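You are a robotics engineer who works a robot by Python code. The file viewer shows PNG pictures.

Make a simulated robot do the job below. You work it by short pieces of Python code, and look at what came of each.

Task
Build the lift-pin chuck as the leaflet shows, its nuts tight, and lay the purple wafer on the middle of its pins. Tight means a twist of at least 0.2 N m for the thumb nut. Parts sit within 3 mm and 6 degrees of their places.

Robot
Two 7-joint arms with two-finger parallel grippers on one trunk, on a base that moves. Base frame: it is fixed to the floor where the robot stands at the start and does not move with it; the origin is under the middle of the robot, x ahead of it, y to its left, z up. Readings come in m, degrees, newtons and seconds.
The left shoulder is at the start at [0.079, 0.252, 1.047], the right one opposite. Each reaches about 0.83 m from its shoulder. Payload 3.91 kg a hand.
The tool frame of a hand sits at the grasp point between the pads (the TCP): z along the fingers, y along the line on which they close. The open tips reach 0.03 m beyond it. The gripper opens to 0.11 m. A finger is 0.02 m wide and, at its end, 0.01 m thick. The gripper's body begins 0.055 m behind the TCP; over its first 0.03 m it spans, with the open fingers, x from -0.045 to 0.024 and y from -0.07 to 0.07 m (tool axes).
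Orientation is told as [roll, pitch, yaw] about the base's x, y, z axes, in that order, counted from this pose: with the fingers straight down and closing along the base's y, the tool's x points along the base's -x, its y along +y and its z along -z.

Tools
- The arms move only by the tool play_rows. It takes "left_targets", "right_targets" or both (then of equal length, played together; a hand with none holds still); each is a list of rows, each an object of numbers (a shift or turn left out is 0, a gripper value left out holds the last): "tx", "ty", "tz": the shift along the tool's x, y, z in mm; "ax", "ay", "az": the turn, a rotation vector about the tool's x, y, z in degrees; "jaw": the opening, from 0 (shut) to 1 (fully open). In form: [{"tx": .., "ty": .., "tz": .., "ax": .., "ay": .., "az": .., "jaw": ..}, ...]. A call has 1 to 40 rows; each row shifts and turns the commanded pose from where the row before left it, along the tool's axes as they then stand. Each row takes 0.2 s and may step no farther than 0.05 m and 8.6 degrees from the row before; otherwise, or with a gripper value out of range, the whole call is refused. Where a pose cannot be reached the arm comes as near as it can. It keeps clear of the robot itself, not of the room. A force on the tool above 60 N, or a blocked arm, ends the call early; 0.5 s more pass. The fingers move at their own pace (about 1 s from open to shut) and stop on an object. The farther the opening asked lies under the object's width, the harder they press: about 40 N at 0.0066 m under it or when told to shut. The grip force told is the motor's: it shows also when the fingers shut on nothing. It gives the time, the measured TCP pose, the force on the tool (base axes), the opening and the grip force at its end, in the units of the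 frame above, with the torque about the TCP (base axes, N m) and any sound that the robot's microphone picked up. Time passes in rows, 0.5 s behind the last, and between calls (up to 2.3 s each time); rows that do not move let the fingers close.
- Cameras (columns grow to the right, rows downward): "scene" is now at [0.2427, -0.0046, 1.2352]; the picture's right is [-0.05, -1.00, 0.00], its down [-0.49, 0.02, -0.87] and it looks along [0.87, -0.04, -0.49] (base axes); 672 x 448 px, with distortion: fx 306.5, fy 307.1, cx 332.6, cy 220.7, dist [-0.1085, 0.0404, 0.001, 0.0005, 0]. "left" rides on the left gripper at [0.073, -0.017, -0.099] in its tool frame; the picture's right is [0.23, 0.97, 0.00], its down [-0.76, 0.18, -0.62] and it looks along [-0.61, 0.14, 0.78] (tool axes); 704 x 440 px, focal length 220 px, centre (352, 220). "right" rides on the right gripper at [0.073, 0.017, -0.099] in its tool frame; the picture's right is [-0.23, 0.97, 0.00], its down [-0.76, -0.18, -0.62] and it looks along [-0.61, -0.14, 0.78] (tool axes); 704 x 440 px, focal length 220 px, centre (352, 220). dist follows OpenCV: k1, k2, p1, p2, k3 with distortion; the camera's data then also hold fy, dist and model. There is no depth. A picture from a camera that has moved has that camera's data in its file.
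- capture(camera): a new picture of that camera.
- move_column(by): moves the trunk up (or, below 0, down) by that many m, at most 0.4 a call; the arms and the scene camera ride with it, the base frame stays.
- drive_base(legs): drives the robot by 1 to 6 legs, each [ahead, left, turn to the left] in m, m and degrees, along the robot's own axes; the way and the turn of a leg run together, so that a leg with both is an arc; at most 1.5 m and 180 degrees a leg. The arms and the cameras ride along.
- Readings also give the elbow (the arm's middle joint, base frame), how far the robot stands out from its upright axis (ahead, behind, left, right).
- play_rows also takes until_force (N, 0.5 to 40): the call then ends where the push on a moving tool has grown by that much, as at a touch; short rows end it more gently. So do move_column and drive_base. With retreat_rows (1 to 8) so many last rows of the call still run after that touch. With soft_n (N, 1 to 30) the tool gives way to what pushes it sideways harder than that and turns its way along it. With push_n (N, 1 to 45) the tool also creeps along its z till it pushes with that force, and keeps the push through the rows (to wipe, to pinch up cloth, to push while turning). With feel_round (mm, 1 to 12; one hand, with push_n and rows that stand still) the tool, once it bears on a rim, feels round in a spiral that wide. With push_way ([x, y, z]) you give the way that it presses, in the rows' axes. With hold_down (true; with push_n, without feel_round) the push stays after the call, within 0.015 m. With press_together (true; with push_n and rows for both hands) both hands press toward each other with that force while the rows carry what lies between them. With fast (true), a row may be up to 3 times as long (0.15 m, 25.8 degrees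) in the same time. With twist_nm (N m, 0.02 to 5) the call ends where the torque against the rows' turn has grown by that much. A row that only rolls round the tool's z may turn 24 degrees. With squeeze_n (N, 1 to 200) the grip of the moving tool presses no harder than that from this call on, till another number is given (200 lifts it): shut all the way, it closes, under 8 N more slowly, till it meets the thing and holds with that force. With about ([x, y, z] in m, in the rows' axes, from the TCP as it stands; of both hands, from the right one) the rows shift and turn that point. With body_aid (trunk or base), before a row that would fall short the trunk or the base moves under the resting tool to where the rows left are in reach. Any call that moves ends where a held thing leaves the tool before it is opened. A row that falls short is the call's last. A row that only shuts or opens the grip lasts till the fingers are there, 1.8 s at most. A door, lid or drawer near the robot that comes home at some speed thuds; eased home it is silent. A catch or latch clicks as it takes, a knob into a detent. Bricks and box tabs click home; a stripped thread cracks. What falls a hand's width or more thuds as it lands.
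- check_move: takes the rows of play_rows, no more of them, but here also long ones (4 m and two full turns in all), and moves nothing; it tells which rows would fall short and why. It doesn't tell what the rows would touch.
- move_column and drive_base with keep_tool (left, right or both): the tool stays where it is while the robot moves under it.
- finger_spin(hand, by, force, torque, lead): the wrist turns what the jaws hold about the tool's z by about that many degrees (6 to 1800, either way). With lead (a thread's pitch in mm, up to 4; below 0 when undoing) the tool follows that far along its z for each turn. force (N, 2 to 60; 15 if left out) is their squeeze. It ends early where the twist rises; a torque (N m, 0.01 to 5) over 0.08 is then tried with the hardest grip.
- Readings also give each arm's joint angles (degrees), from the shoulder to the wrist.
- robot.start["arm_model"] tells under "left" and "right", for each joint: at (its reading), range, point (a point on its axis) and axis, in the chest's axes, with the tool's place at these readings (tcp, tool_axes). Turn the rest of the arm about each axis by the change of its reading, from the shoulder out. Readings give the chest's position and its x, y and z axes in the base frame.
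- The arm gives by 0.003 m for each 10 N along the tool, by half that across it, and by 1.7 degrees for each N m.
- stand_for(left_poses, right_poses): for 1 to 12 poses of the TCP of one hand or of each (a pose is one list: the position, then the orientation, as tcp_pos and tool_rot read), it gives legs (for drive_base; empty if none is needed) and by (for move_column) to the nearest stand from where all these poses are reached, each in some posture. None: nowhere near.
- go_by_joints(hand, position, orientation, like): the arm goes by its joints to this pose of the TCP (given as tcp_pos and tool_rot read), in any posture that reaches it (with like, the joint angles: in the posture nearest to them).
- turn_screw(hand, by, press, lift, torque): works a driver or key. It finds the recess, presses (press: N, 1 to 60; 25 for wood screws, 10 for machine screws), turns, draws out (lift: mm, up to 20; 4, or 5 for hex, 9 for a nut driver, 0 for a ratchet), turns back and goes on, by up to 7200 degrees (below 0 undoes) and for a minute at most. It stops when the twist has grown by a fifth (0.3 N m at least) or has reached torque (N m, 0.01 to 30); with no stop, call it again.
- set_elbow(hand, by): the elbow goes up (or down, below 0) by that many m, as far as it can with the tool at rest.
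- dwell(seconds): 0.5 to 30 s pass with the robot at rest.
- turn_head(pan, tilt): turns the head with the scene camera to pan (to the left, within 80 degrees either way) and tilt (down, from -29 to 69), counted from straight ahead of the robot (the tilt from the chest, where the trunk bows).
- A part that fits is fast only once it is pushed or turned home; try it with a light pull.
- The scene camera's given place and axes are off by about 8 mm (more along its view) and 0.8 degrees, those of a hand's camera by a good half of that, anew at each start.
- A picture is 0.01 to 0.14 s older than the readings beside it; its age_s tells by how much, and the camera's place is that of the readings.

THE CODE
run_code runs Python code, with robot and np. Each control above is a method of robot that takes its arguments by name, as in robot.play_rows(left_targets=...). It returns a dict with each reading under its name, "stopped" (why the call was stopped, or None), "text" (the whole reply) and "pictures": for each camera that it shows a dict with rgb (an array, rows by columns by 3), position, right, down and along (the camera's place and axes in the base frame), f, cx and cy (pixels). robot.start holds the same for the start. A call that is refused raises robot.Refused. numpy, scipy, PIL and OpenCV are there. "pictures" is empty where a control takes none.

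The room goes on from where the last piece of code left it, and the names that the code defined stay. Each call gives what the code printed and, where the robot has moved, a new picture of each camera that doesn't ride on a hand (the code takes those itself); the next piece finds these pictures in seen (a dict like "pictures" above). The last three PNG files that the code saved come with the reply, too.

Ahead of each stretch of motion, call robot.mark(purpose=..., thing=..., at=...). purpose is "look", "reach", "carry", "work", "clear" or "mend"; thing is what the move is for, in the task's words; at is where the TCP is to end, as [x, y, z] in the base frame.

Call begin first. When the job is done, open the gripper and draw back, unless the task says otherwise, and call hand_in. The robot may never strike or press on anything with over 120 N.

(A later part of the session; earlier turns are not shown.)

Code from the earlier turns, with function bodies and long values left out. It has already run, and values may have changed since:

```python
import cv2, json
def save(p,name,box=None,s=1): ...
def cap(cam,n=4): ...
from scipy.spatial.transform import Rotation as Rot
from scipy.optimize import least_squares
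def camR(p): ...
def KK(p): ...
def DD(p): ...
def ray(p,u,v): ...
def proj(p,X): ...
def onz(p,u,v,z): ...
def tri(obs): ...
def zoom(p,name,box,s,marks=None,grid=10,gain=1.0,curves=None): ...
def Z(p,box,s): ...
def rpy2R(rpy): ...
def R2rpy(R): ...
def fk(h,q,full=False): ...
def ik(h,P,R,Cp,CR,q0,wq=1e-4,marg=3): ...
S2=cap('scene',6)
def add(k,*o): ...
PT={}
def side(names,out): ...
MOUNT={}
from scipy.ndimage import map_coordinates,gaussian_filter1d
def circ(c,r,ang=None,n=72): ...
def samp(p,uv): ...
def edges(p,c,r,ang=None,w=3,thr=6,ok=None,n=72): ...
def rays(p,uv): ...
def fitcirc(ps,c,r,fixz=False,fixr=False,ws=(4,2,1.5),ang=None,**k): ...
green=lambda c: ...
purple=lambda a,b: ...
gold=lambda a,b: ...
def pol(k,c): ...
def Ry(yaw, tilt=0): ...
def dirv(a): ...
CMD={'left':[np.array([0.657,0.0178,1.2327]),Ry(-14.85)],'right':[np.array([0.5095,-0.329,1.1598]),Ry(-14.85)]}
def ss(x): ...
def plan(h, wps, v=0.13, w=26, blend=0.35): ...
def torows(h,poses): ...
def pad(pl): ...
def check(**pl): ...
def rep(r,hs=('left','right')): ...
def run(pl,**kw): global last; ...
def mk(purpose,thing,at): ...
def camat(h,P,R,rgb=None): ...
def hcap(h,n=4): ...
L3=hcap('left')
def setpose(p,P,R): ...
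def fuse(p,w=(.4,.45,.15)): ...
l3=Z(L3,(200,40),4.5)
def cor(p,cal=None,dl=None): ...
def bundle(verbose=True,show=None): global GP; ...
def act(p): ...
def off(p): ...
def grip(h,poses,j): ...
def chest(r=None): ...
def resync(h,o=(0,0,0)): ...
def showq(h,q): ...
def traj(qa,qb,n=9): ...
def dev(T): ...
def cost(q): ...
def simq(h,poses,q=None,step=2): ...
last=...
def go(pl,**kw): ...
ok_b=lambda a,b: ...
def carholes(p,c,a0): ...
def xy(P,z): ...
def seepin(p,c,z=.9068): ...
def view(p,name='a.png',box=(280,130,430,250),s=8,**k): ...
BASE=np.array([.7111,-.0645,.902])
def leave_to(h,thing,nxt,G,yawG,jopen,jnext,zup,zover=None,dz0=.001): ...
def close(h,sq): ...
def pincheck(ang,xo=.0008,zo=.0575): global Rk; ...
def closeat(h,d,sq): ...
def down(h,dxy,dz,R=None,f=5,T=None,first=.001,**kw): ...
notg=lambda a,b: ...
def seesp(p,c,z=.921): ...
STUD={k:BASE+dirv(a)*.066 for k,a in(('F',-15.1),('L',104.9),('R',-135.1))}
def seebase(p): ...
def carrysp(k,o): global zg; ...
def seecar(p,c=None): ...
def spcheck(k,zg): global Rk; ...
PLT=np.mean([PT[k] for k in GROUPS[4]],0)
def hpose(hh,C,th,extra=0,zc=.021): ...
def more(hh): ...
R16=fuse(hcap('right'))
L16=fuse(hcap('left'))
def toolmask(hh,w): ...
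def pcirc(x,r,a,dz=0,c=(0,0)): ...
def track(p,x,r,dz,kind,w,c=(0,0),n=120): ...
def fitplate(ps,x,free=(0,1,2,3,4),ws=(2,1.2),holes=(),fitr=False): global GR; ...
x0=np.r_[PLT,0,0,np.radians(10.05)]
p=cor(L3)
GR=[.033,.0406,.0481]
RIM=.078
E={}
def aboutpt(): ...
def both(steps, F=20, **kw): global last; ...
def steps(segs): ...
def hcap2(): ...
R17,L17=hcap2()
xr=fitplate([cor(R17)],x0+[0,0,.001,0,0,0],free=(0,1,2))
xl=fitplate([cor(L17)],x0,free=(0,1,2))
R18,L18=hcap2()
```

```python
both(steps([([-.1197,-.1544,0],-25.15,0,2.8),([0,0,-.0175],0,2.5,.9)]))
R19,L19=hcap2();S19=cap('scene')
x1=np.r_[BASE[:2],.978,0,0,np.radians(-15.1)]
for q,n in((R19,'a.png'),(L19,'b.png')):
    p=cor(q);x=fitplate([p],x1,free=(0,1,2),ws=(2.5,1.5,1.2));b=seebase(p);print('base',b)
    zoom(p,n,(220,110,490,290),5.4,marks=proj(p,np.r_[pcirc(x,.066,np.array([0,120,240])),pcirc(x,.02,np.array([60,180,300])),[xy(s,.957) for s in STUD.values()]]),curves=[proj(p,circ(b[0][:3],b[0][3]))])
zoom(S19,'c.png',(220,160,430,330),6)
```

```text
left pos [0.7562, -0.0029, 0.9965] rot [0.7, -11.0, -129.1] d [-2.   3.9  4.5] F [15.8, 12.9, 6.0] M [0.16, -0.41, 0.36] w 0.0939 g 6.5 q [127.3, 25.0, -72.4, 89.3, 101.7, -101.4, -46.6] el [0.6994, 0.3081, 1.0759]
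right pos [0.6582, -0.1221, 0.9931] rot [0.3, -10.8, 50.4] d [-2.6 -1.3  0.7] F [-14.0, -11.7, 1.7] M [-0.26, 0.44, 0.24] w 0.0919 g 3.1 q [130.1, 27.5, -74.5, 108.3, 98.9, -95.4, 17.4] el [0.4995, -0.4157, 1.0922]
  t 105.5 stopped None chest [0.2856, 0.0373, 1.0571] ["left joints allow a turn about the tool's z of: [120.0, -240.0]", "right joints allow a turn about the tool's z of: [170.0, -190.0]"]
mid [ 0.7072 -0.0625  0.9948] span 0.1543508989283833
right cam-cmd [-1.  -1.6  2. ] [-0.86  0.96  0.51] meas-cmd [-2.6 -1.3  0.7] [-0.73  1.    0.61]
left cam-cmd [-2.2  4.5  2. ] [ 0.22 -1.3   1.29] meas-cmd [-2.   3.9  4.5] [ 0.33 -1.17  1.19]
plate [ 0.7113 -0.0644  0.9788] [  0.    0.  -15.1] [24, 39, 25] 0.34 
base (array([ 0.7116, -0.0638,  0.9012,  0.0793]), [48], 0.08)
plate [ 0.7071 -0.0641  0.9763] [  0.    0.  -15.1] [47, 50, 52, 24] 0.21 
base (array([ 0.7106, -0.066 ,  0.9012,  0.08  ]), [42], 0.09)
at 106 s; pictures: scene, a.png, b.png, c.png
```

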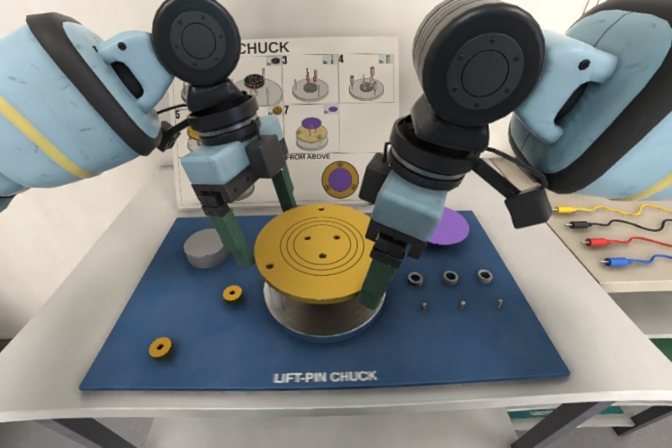

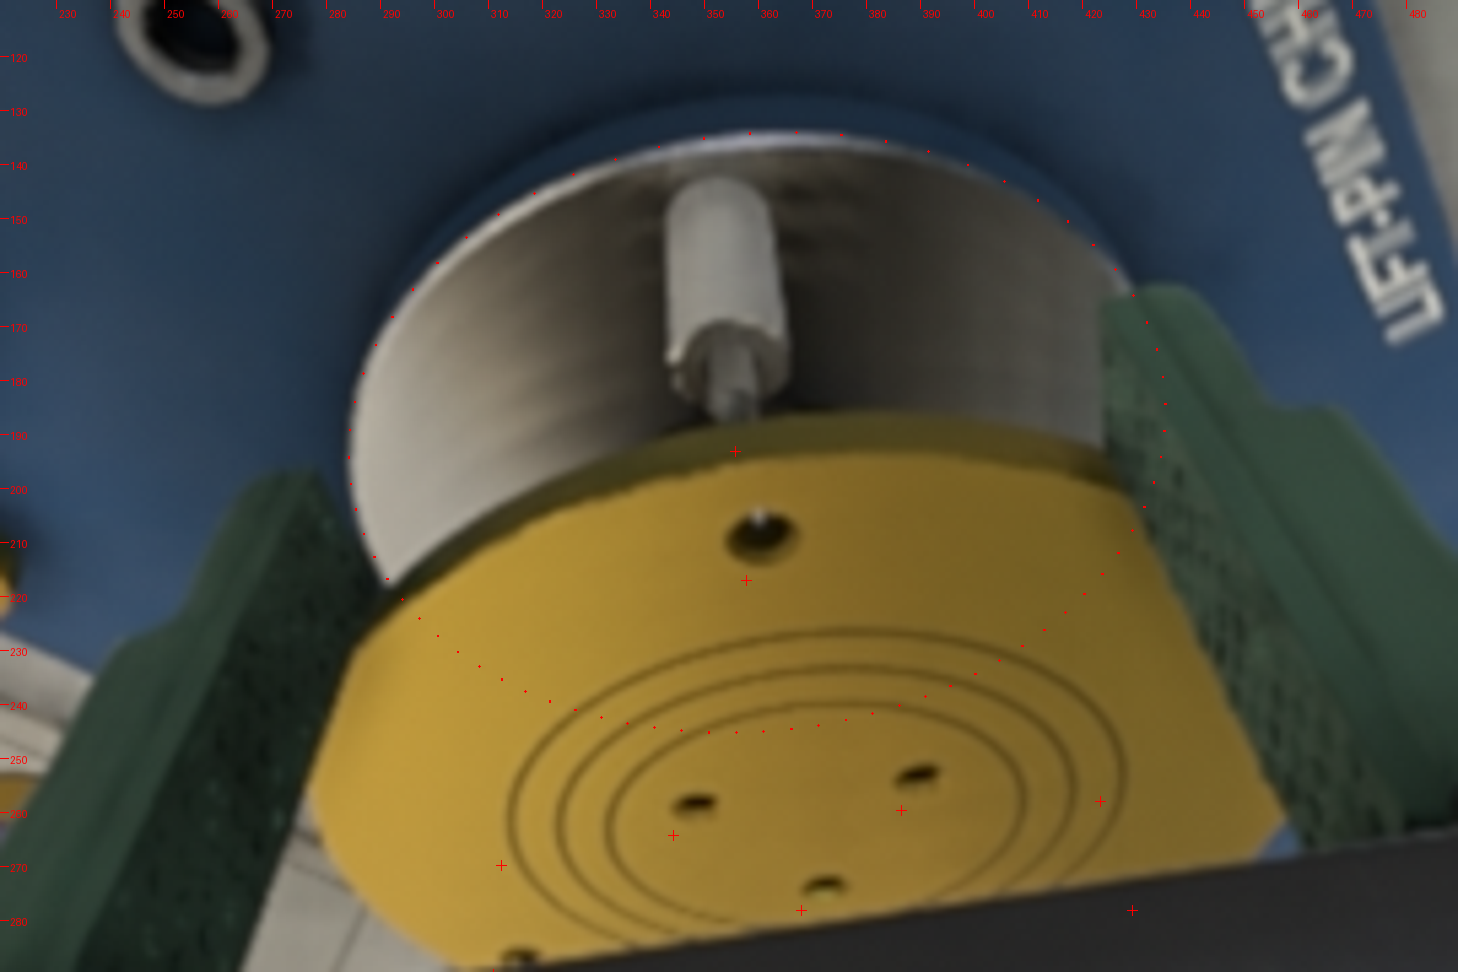

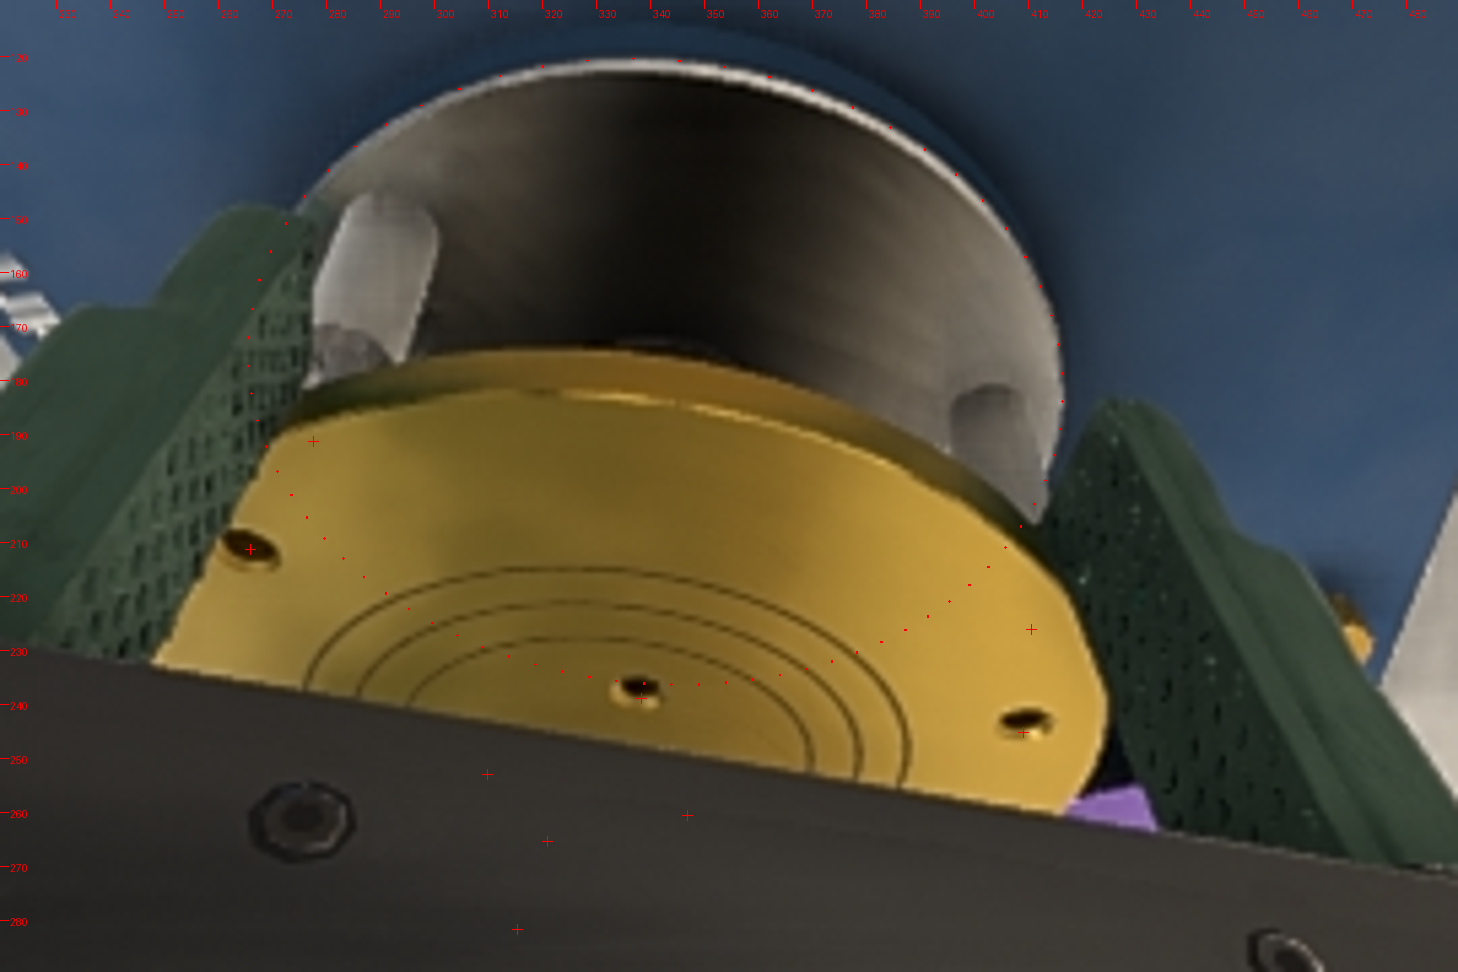

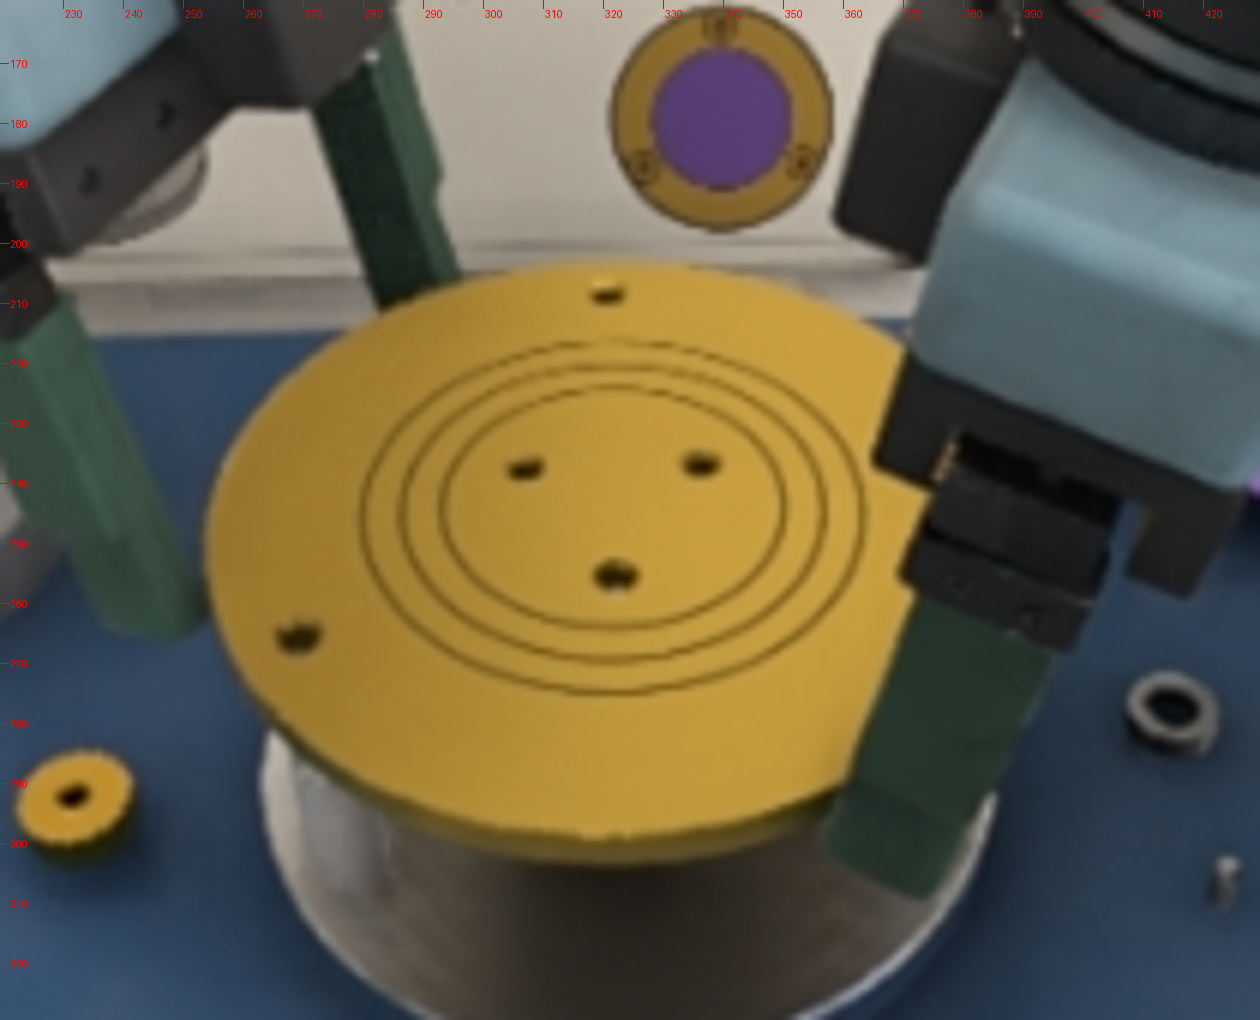

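```python
def intool(q,x):
    Pa,Ra=act(q);return np.round(Ra.T@(x[:3]-Pa)*1e3,1)
for q,xx in((R17,xr),(L17,xl)): print('at grip',intool(q,xx))
for q,xx,q0 in((R18,xr,R17),(L18,xl,L17)):
    Pa,Ra=act(q);x=fitplate([cor(q)],np.r_[Pa+Ra@intool(q0,xx)/1e3,xx[3:]],free=(0,1,2),ws=(2.5,1.5,1.2));print('lifted',intool(q,x))
r19=Z(R19,(220,110),5.4);l19=Z(L19,(220,110),5.4);s19=Z(S19,(220,160),6)
S19['dl']=S2['dl'];print(S19['position'],S2['position'])
for k in('position','right','down','along'):S19[k]=S2[k]
HO={'right':[(*r19(762,538)[1:],.066,240),(*r19(696,808)[1:],.02,300),(*r19(919,778)[1:],.02,180),(*r19(825,888)[1:],.02,60)],
'left':[(*l19(251,551)[1:],.066,120),(*l19(637,692)[1:],.02,60),(*l19(1026,724)[1:],.066,0)],
'scene':[(*s19(606,291)[1:],.066,0),(*s19(297,635)[1:],.066,120),(*s19(524,466)[1:],.02,60),(*s19(615,574)[1:],.02,180),(*s19(701,462)[1:],.02,300)]}
def byholes(p,H,x,free=(0,1,2,5)):
    free=list(free)
    def f(y):
        xx=x.copy();xx[free]=y;return np.concatenate([proj(p,pcirc(xx,R_,np.array([a])))[0]-[u,v] for u,v,R_,a in H])
    xx=x.copy();xx[free]=least_squares(f,x[free],x_scale=.001).x;return xx
XP={}
for q in(R19,L19,S19):
    p=cor(q);H=HO[q['cam']];x=byholes(p,H,x1);print(q['cam'],x[:3],np.degrees(x[5]))
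    x=fitplate([p],x,free=(0,1,2,5),holes=[(p,*a) for a in H]);x=fitplate([p],x,free=range(6),holes=[(p,*a) for a in H]);XP[q['cam']]=x
    if q is not S19:print(intool(q,x))
    print(seebase(p))
p=cor(S19);print(proj(p,PT['nutB']),s19(73,796)[1:])
```

```text
at grip [-74.1   0.2  26.5]
at grip [-73.8   0.2  26. ]
plate [0.8321 0.0923 0.9966] [ 0.    0.   10.05] [75, 73, 71, 25] 0.1 
lifted [-74.3   0.2  26.9]
plate [0.8303 0.0889 0.9958] [ 0.    0.   10.05] [32, 38, 42, 22] 0.1 
lifted [-73.4   0.2  25.5]
[ 0.4552 -0.0097  1.2203] [ 0.4554 -0.0098  1.2208]
right [ 0.7056 -0.0646  0.9765] -13.80013181965853
plate [ 0.7079 -0.062   0.9745] [  0.     0.   -13.49] [91, 84, 81, 19] 0.34 
plate [ 0.7089 -0.061   0.9744] [  1.31  -1.37 -13.51] [91, 84, 80, 32] 0.07 
[-74.2   0.1  33.5]
(array([ 0.7116, -0.0638,  0.9012,  0.0793]), [48], 0.08)
left [ 0.7072 -0.0645  0.9754] -13.816676457767386
plate [ 0.7071 -0.0639  0.9765] [  0.     0.   -13.06] [48, 50, 51, 19] 0.19 
plate [ 0.7072 -0.064   0.9757] [  0.79  -0.96 -12.89] [48, 51, 53, 24] 0.11 
[-73.1   0.2  34.8]
(array([ 0.7106, -0.066 ,  0.9012,  0.08  ]), [42], 0.09)
scene [ 0.7074 -0.063   0.9757] -13.720082021300453
plate [ 0.7072 -0.063   0.9754] [  0.     0.   -13.53] [120, 120, 120, 77] 0.32 
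plate [ 0.7085 -0.0633  0.9741] [  1.23  -1.1  -13.49] [120, 120, 120, 81] 0.1 
(array([ 0.7111, -0.0651,  0.9012,  0.0801]), [44], 0.1)
[[231.9656 292.7959]] (231.66666666666666, 292.16666666666663)
at 106 s; pictures: none, as the robot has not moved
```

```python
def platenow(d=(0,0,0),dr=(0,0,0),pics=True):
    global Rp,Lp_,Sp
    Rp,Lp_=hcap2();Sp=cap('scene');Sp['dl']=S2['dl']
    for k in('position','right','down','along'):Sp[k]=S2[k]
    for q,n in((Rp,'a.png'),(Lp_,'b.png'),(Sp,'c.png')):
        p=cor(q);x=XP[q['cam']]+np.r_[d,np.radians(dr)];x=fitplate([p],x,free=(0,1,2,3,4),ws=(2.5,1.5,1.2));b=seebase(p)[0];XP[q['cam']]=x
        print('   ',q['cam'],'base',b,'base-plate',(b[:2]-x[:2])*1e3,intool(q,x) if q is not Sp else '')
        cs=[proj(p,pcirc(x,r,np.arange(0,360,20),0,R_*dirv(a)[:2])) for R_,r,A in((.066,.0045,(0,120,240)),(.02,.0042,(60,180,300))) for a in A]
        cs+=[proj(p,circ(xy(s-BASE+b[:3],z),r,n=18)) for s in STUD.values() for z,r in((.938,.008),(.957,.003))]
        zoom(p,n,(245,150,465,290) if q is not Sp else(240,190,420,320),6.5,curves=cs)
mk('mend','gold top plate',np.array(last['right_tcp_pos'])+[.003,-.002,.005])
both(steps([([0,0,.0036],[-1.1,1.1,0],0,.8),([.0029,-.0018,0],-1.7,.6,1.0)]),F=22)
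platenow((.0029,-.0018,.002),(-1.1,1.1,-1.7))
```

```text
left pos [0.7599, -0.0048, 0.9933] rot [0.2, -12.2, -130.7] d [-2.8  5.3 -0.3] F [16.1, 13.6, -2.5] M [0.28, -0.53, 0.29] w 0.0939 g 6.3 q [126.7, 24.3, -72.1, 87.2, 102.1, -101.6, -49.4] el [0.7009, 0.3054, 1.0756]
right pos [0.6603, -0.1223, 0.9964] rot [0.7, -9.0, 48.6] d [-1.7 -1.2 -1.7] F [-16.4, -14.3, -2.2] M [-0.3, 0.59, 0.27] w 0.0918 g 3.1 q [130.8, 26.4, -74.8, 106.6, 99.9, -97.0, 18.9] el [0.5001, -0.4101, 1.0942]
  t 107.6 stopped None chest [0.2861, 0.037, 1.0571] ["left joints allow a turn about the tool's z of: [120.0, -230.0]", "right joints allow a turn about the tool's z of: [150.0, -190.0]"]
mid [ 0.7101 -0.0636  0.9949] span 0.15406498628825438
right cam-cmd [-1.3 -1.4 -1.8] [-0.97  1.41  0.38] meas-cmd [-1.7 -1.2 -1.7] [-0.71  1.38  0.57]
left cam-cmd [-3.7  4.1 -1.1] [ 0.57 -1.13  1.37] meas-cmd [-2.8  5.3 -0.3] [ 0.8  -1.14  1.19]
plate [ 0.712  -0.0632  0.9748] [  0.2    0.1  -15.21] [91, 84, 80, 31] 0.1 
    right base [ 0.7122 -0.0637  0.9012  0.0797] base-plate [ 0.1575 -0.5274] [-74.2   0.1  33.5]
plate [ 0.7088 -0.0648  0.9756] [ -0.3    0.66 -14.59] [48, 50, 51, 23] 0.1 
    left base [ 0.71   -0.064   0.9012  0.0794] base-plate [1.15   0.7131] [-72.9   0.2  33.7]
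plate [ 0.711  -0.0652  0.9748] [  0.13   0.31 -15.19] [120, 120, 117, 72] 0.1 
    scene base [ 0.7105 -0.0648  0.9012  0.0799] base-plate [-0.4919  0.405 ]
at 108 s; pictures: scene, a.png, b.png, c.png
```

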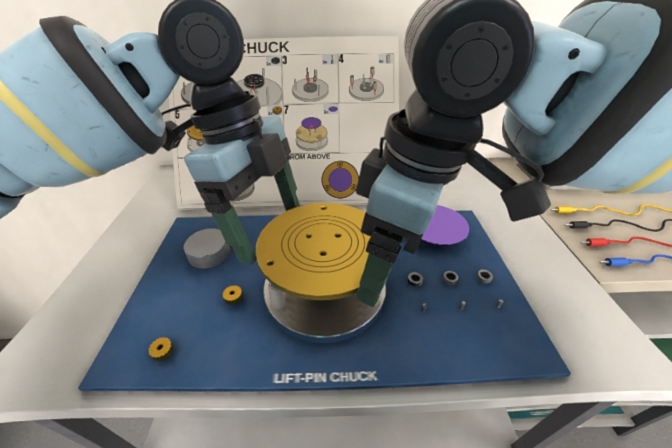

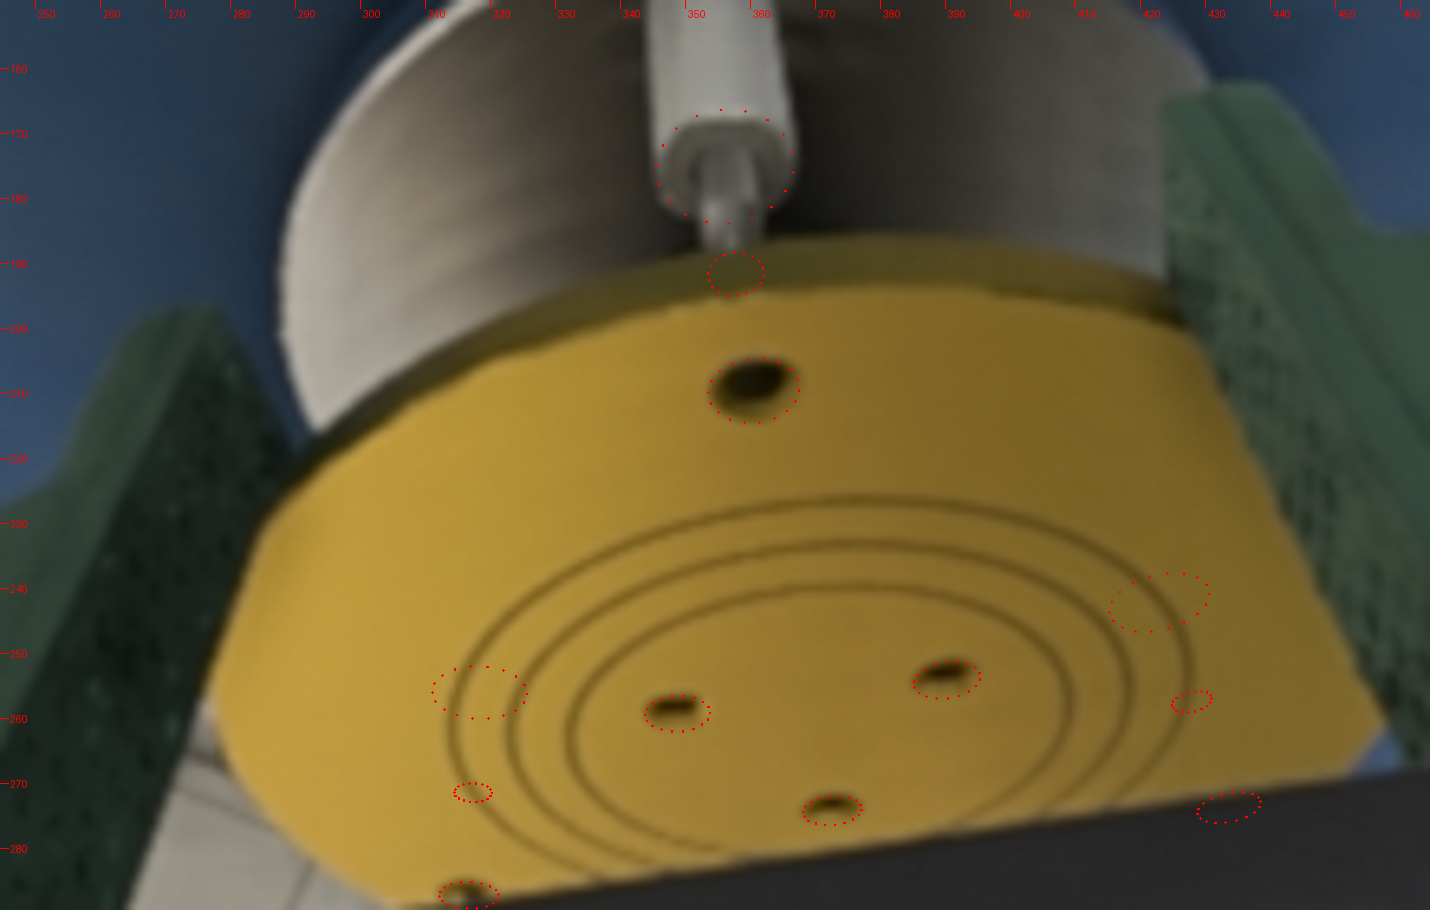

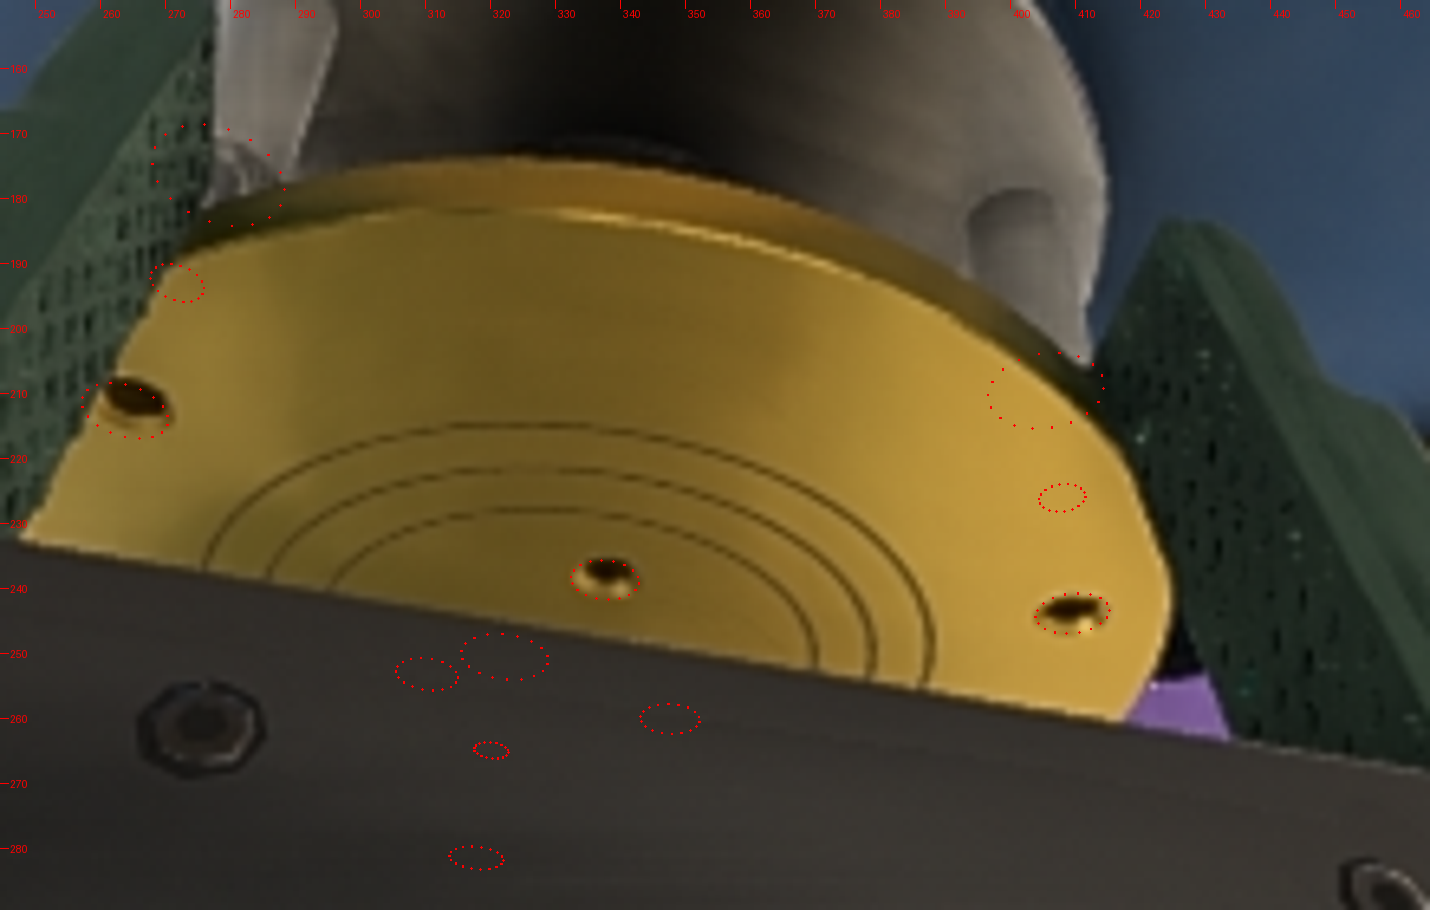

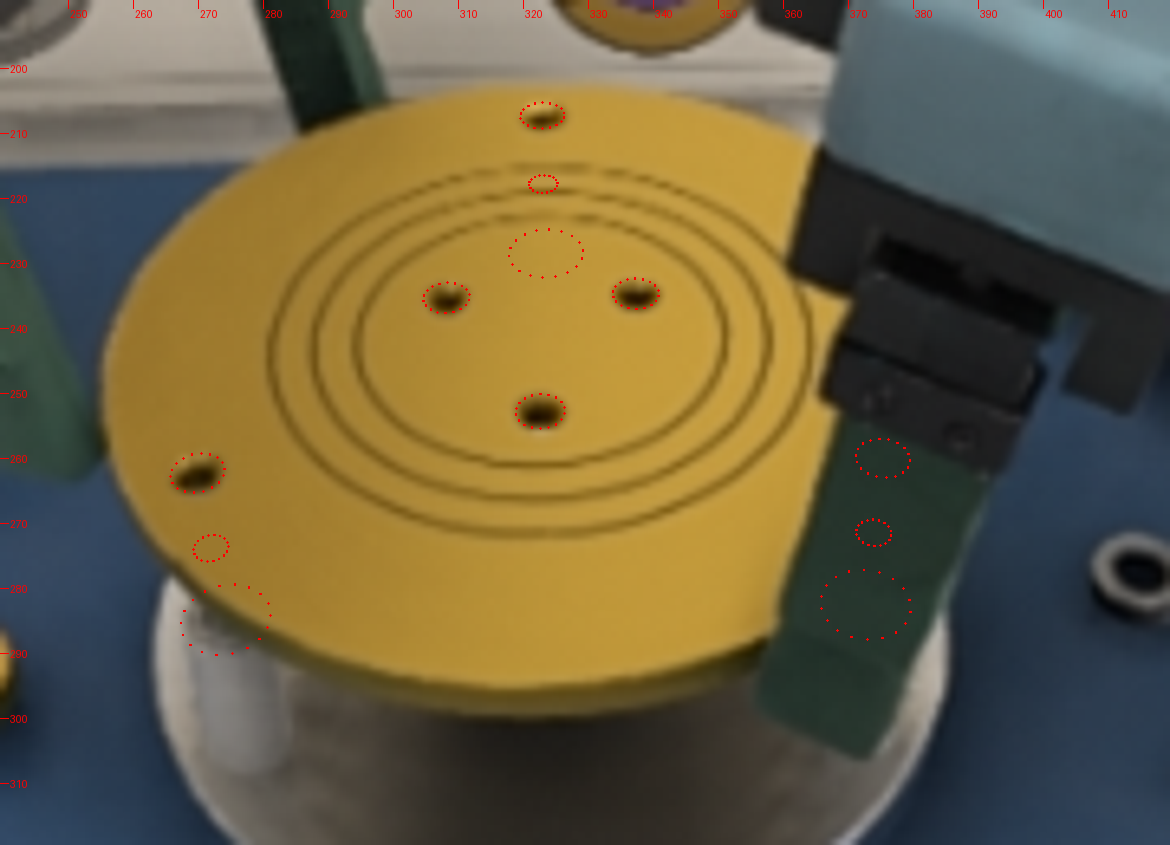

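```python
mk('carry','gold top plate',np.array(last['right_tcp_pos'])+[0,0,-.029])
both(steps([([.0002,.0001,-.0075],0,0,1.0)]),F=22)
platenow((0,0,-.0075))
```

```text
left pos [0.7607, -0.0048, 0.985] rot [0.2, -12.2, -130.7] d [-2.2  5.2 -1.1] F [17.0, 14.6, -1.8] M [0.28, -0.6, 0.26] w 0.094 g 6.6 q [125.9, 24.5, -72.3, 87.8, 101.4, -101.0, -49.4] el [0.7008, 0.3057, 1.0699]
right pos [0.6599, -0.1223, 0.9887] rot [0.7, -9.0, 48.6] d [-2.3 -1.3 -1.9] F [-17.7, -15.1, -2.0] M [-0.31, 0.65, 0.21] w 0.0918 g 3.6 q [130.1, 26.5, -75.2, 107.1, 99.1, -96.5, 19.1] el [0.5052, -0.4091, 1.0897]
  t 109.0 stopped None chest [0.2861, 0.037, 1.057] ["left joints allow a turn about the tool's z of: [120.0, -230.0]", "right joints allow a turn about the tool's z of: [150.0, -190.0]"]
mid [ 0.7103 -0.0636  0.9869] span 0.15485664338348548
right cam-cmd [-1.9 -2.  -1. ] [-0.97  1.39  0.33] meas-cmd [-2.3 -1.3 -1.9] [-0.71  1.38  0.57]
left cam-cmd [-2.   4.5 -0.5] [ 0.67 -1.28  1.26] meas-cmd [-2.2  5.2 -1.1] [ 0.8  -1.14  1.19]
plate [ 0.7116 -0.0633  0.9669] [ -0.21   0.41 -15.21] [93, 84, 80, 32] 0.1 
    right base [ 0.7112 -0.0646  0.9012  0.0792] base-plate [-0.409  -1.2912] [-74.1   0.1  34. ]
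plate [ 0.71   -0.0646  0.9681] [ -0.69   0.91 -14.59] [46, 49, 51, 21] 0.1 
    left base [ 0.7104 -0.0646  0.9012  0.0799] base-plate [ 0.4614 -0.0436] [-72.9   0.2  33.2]
plate [ 0.7113 -0.065   0.967 ] [ -0.27   0.66 -15.19] [120, 120, 115, 77] 0.1 
    scene base [ 0.7106 -0.0648  0.9012  0.08  ] base-plate [-0.6239  0.1172]
at 109 s; pictures: scene, a.png, b.png, c.png
```

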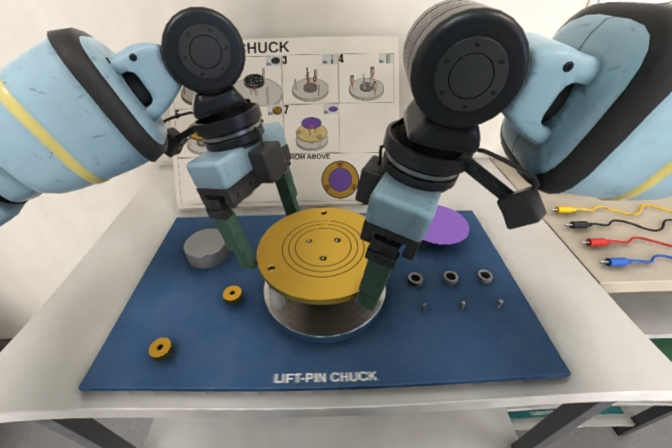

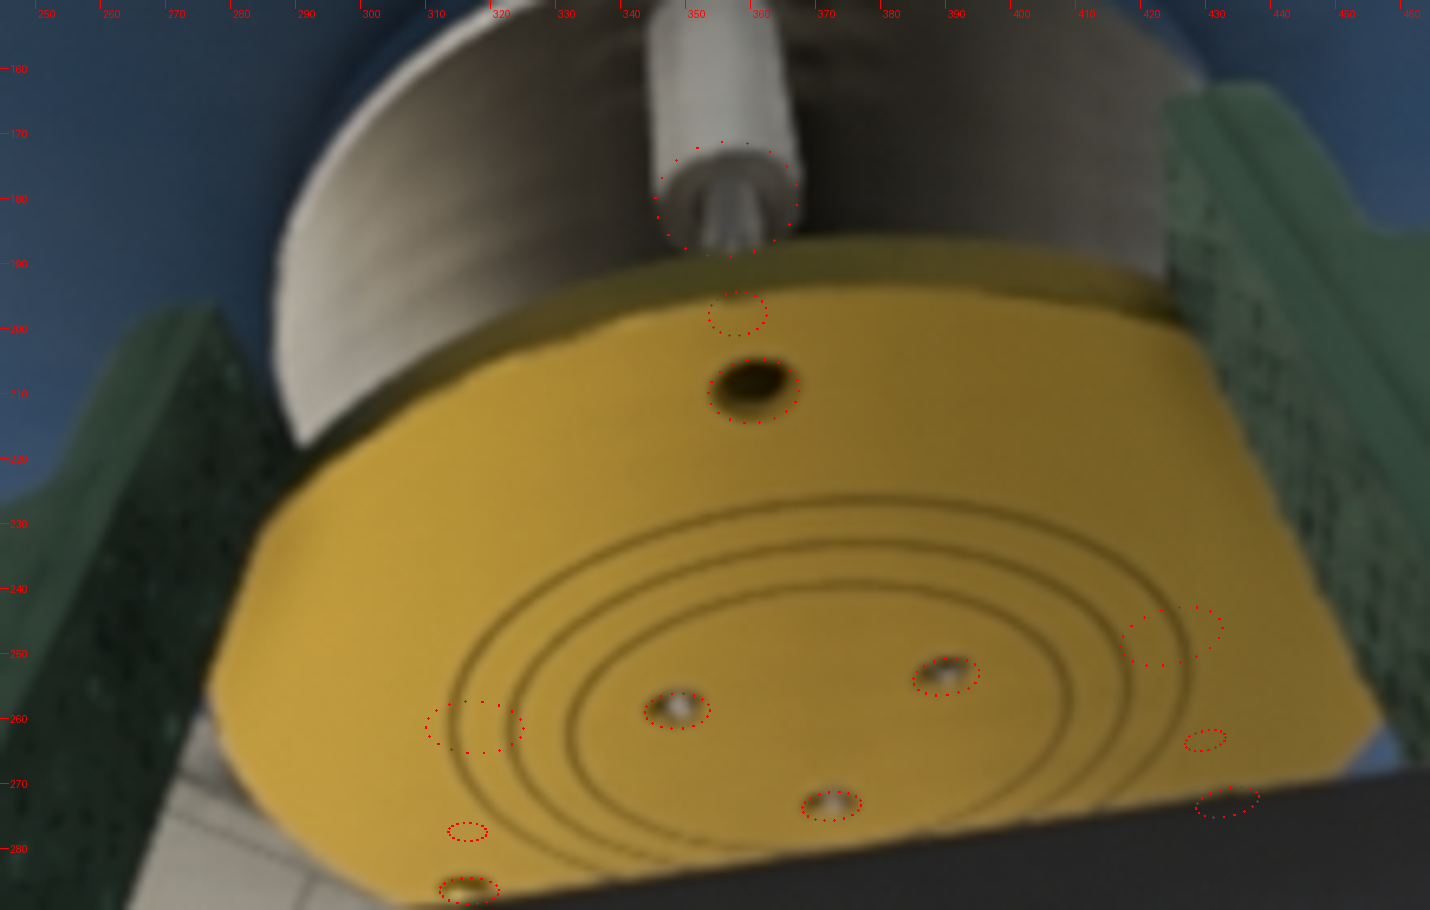

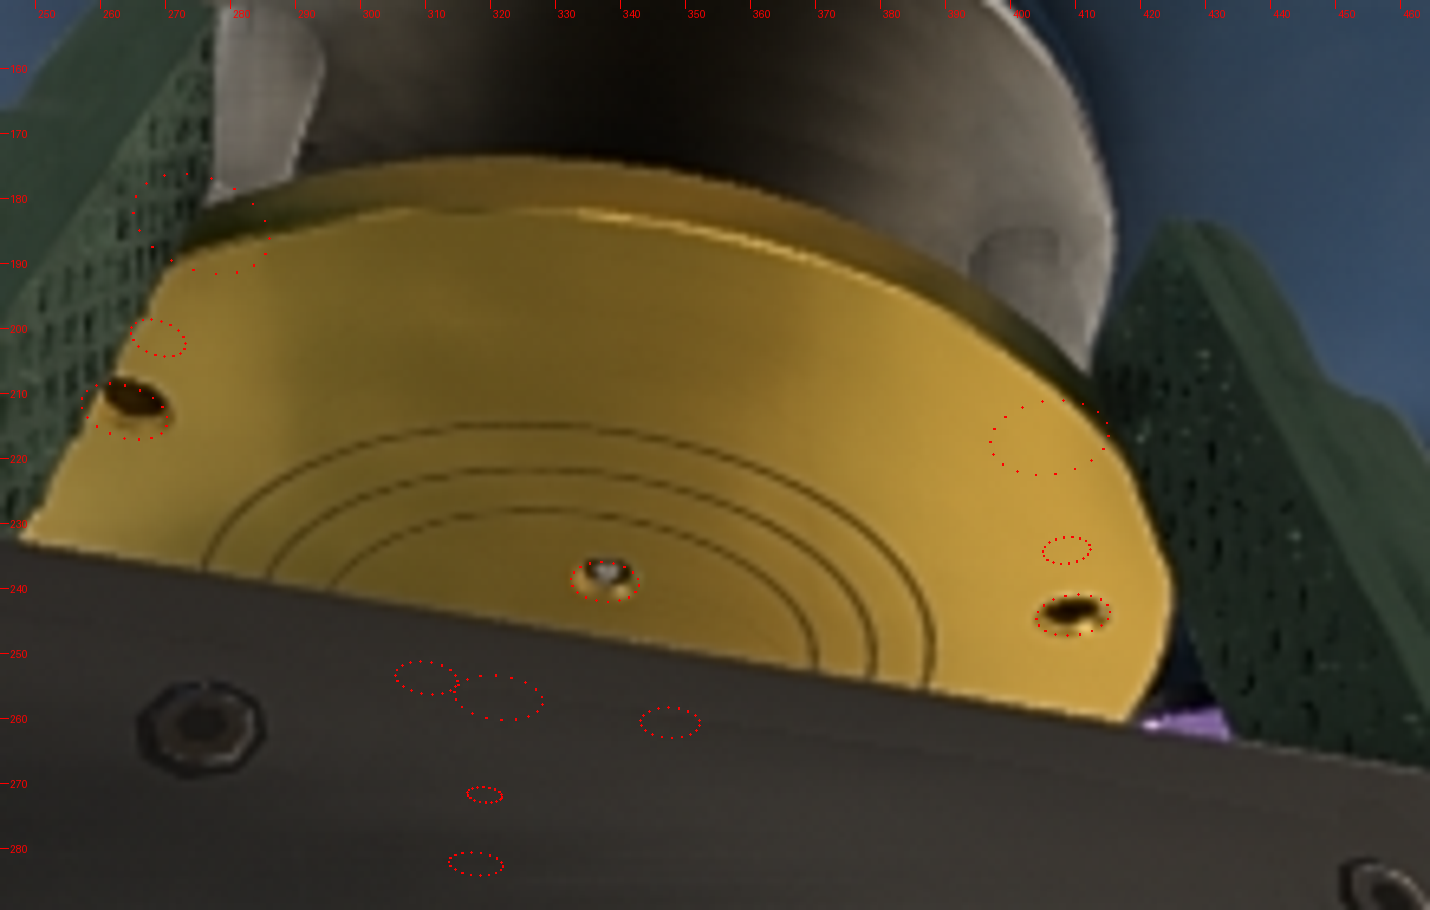

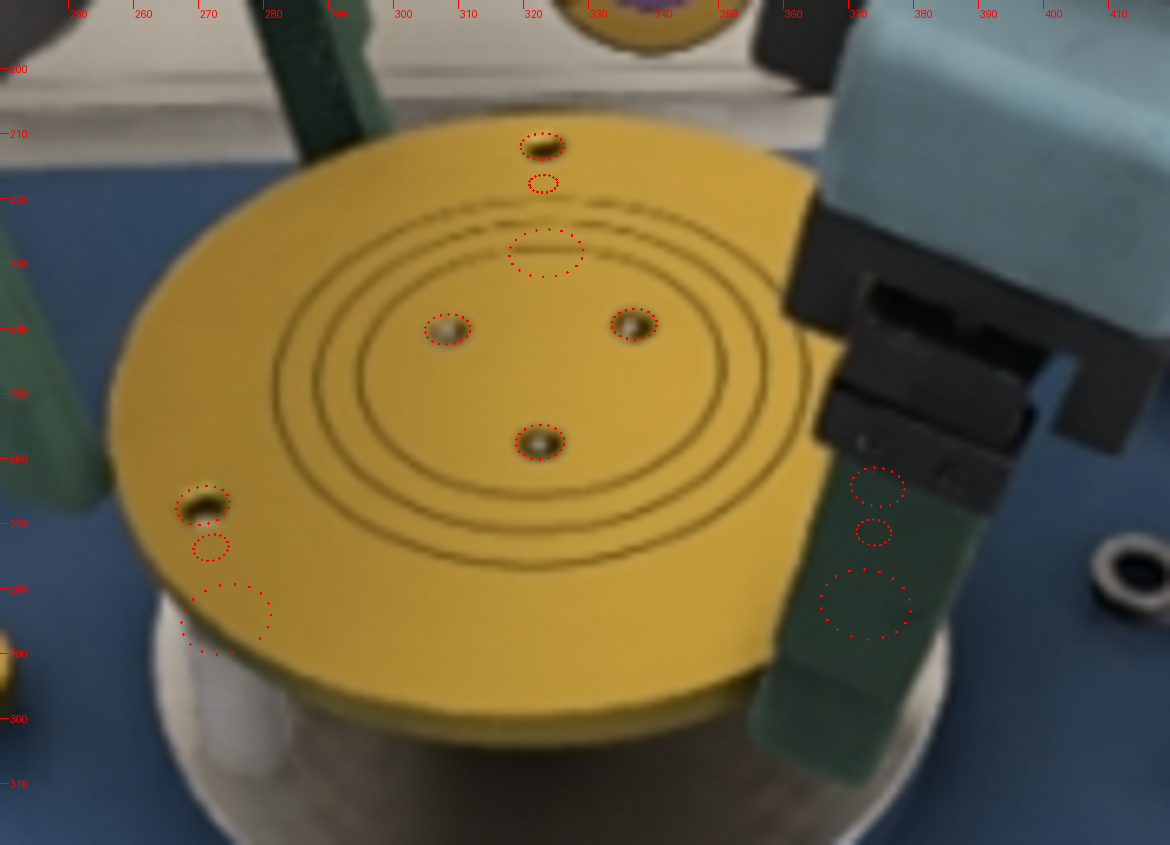

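```python
sg=steps([([-.0001,0,-.0005],[.25,-.45,0],0,.4),([0,0,-.0212],0,.2,2.2)])
try: both(sg,F=22,until_force=8)
except robot.Refused as e: print(e);both(sg,F=22)
dz=(last['left_tcp_pos'][2]+last['right_tcp_pos'][2])/2-.9869;print(dz)
platenow((0,0,dz),(.25,-.45,0))
```

```text
left pos [0.7611, -0.0047, 0.965] rot [0.3, -11.9, -130.7] d [-1.7  5.3 -0. ] F [16.3, 15.9, -0.7] M [0.35, -0.52, 0.18] w 0.0938 g 6.8 q [123.8, 25.2, -72.9, 89.4, 99.5, -99.4, -49.3] el [0.7, 0.3085, 1.0579]
right pos [0.6593, -0.122, 0.9676] rot [0.5, -9.0, 48.6] d [-2.8 -1.  -0.6] F [-15.5, -16.4, -1.2] M [-0.39, 0.51, 0.21] w 0.0919 g 4.3 q [128.0, 27.0, -76.3, 108.6, 96.7, -94.9, 19.3] el [0.5029, -0.4089, 1.0806]
  t 111.9 stopped None chest [0.2861, 0.037, 1.0571] ["left joints allow a turn about the tool's z of: [120.0, -250.0]", "right joints allow a turn about the tool's z of: [150.0, -190.0]"]
mid [ 0.7102 -0.0634  0.9663] span 0.15533605505483908
-0.020600000000000063
right cam-cmd [-0.4 -1.7  0.6] [-1.25  1.48  0.37] meas-cmd [-2.8 -1.  -0.6] [-1.1   1.68  0.54]
left cam-cmd [-3.4  5.6 -1.8] [ 0.6  -1.19  1.4 ] meas-cmd [-1.7  5.3 -0. ] [ 0.71 -0.96  1.22]
plate [ 0.7116 -0.0631  0.946 ] [ -0.3    0.17 -15.21] [93, 84, 80, 32] 0.1 
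    right base [ 0.711  -0.0641  0.9012  0.0798] base-plate [-0.5297 -0.993 ] [-74.1   0.1  33.9]
plate [ 0.7101 -0.0642  0.9472] [ -0.63   0.72 -14.59] [46, 49, 51, 23] 0.1 
    left base [ 0.71   -0.0646  0.9012  0.0802] base-plate [-0.0891 -0.4656] [-72.9   0.2  33. ]
plate [ 0.7117 -0.0647  0.9461] [ -0.21   0.26 -15.19] [117, 119, 112, 75] 0.1 
    scene base [ 0.7109 -0.0649  0.9012  0.0803] base-plate [-0.7535 -0.191 ]
at 112 s; pictures: scene, a.png, b.png, c.png
```

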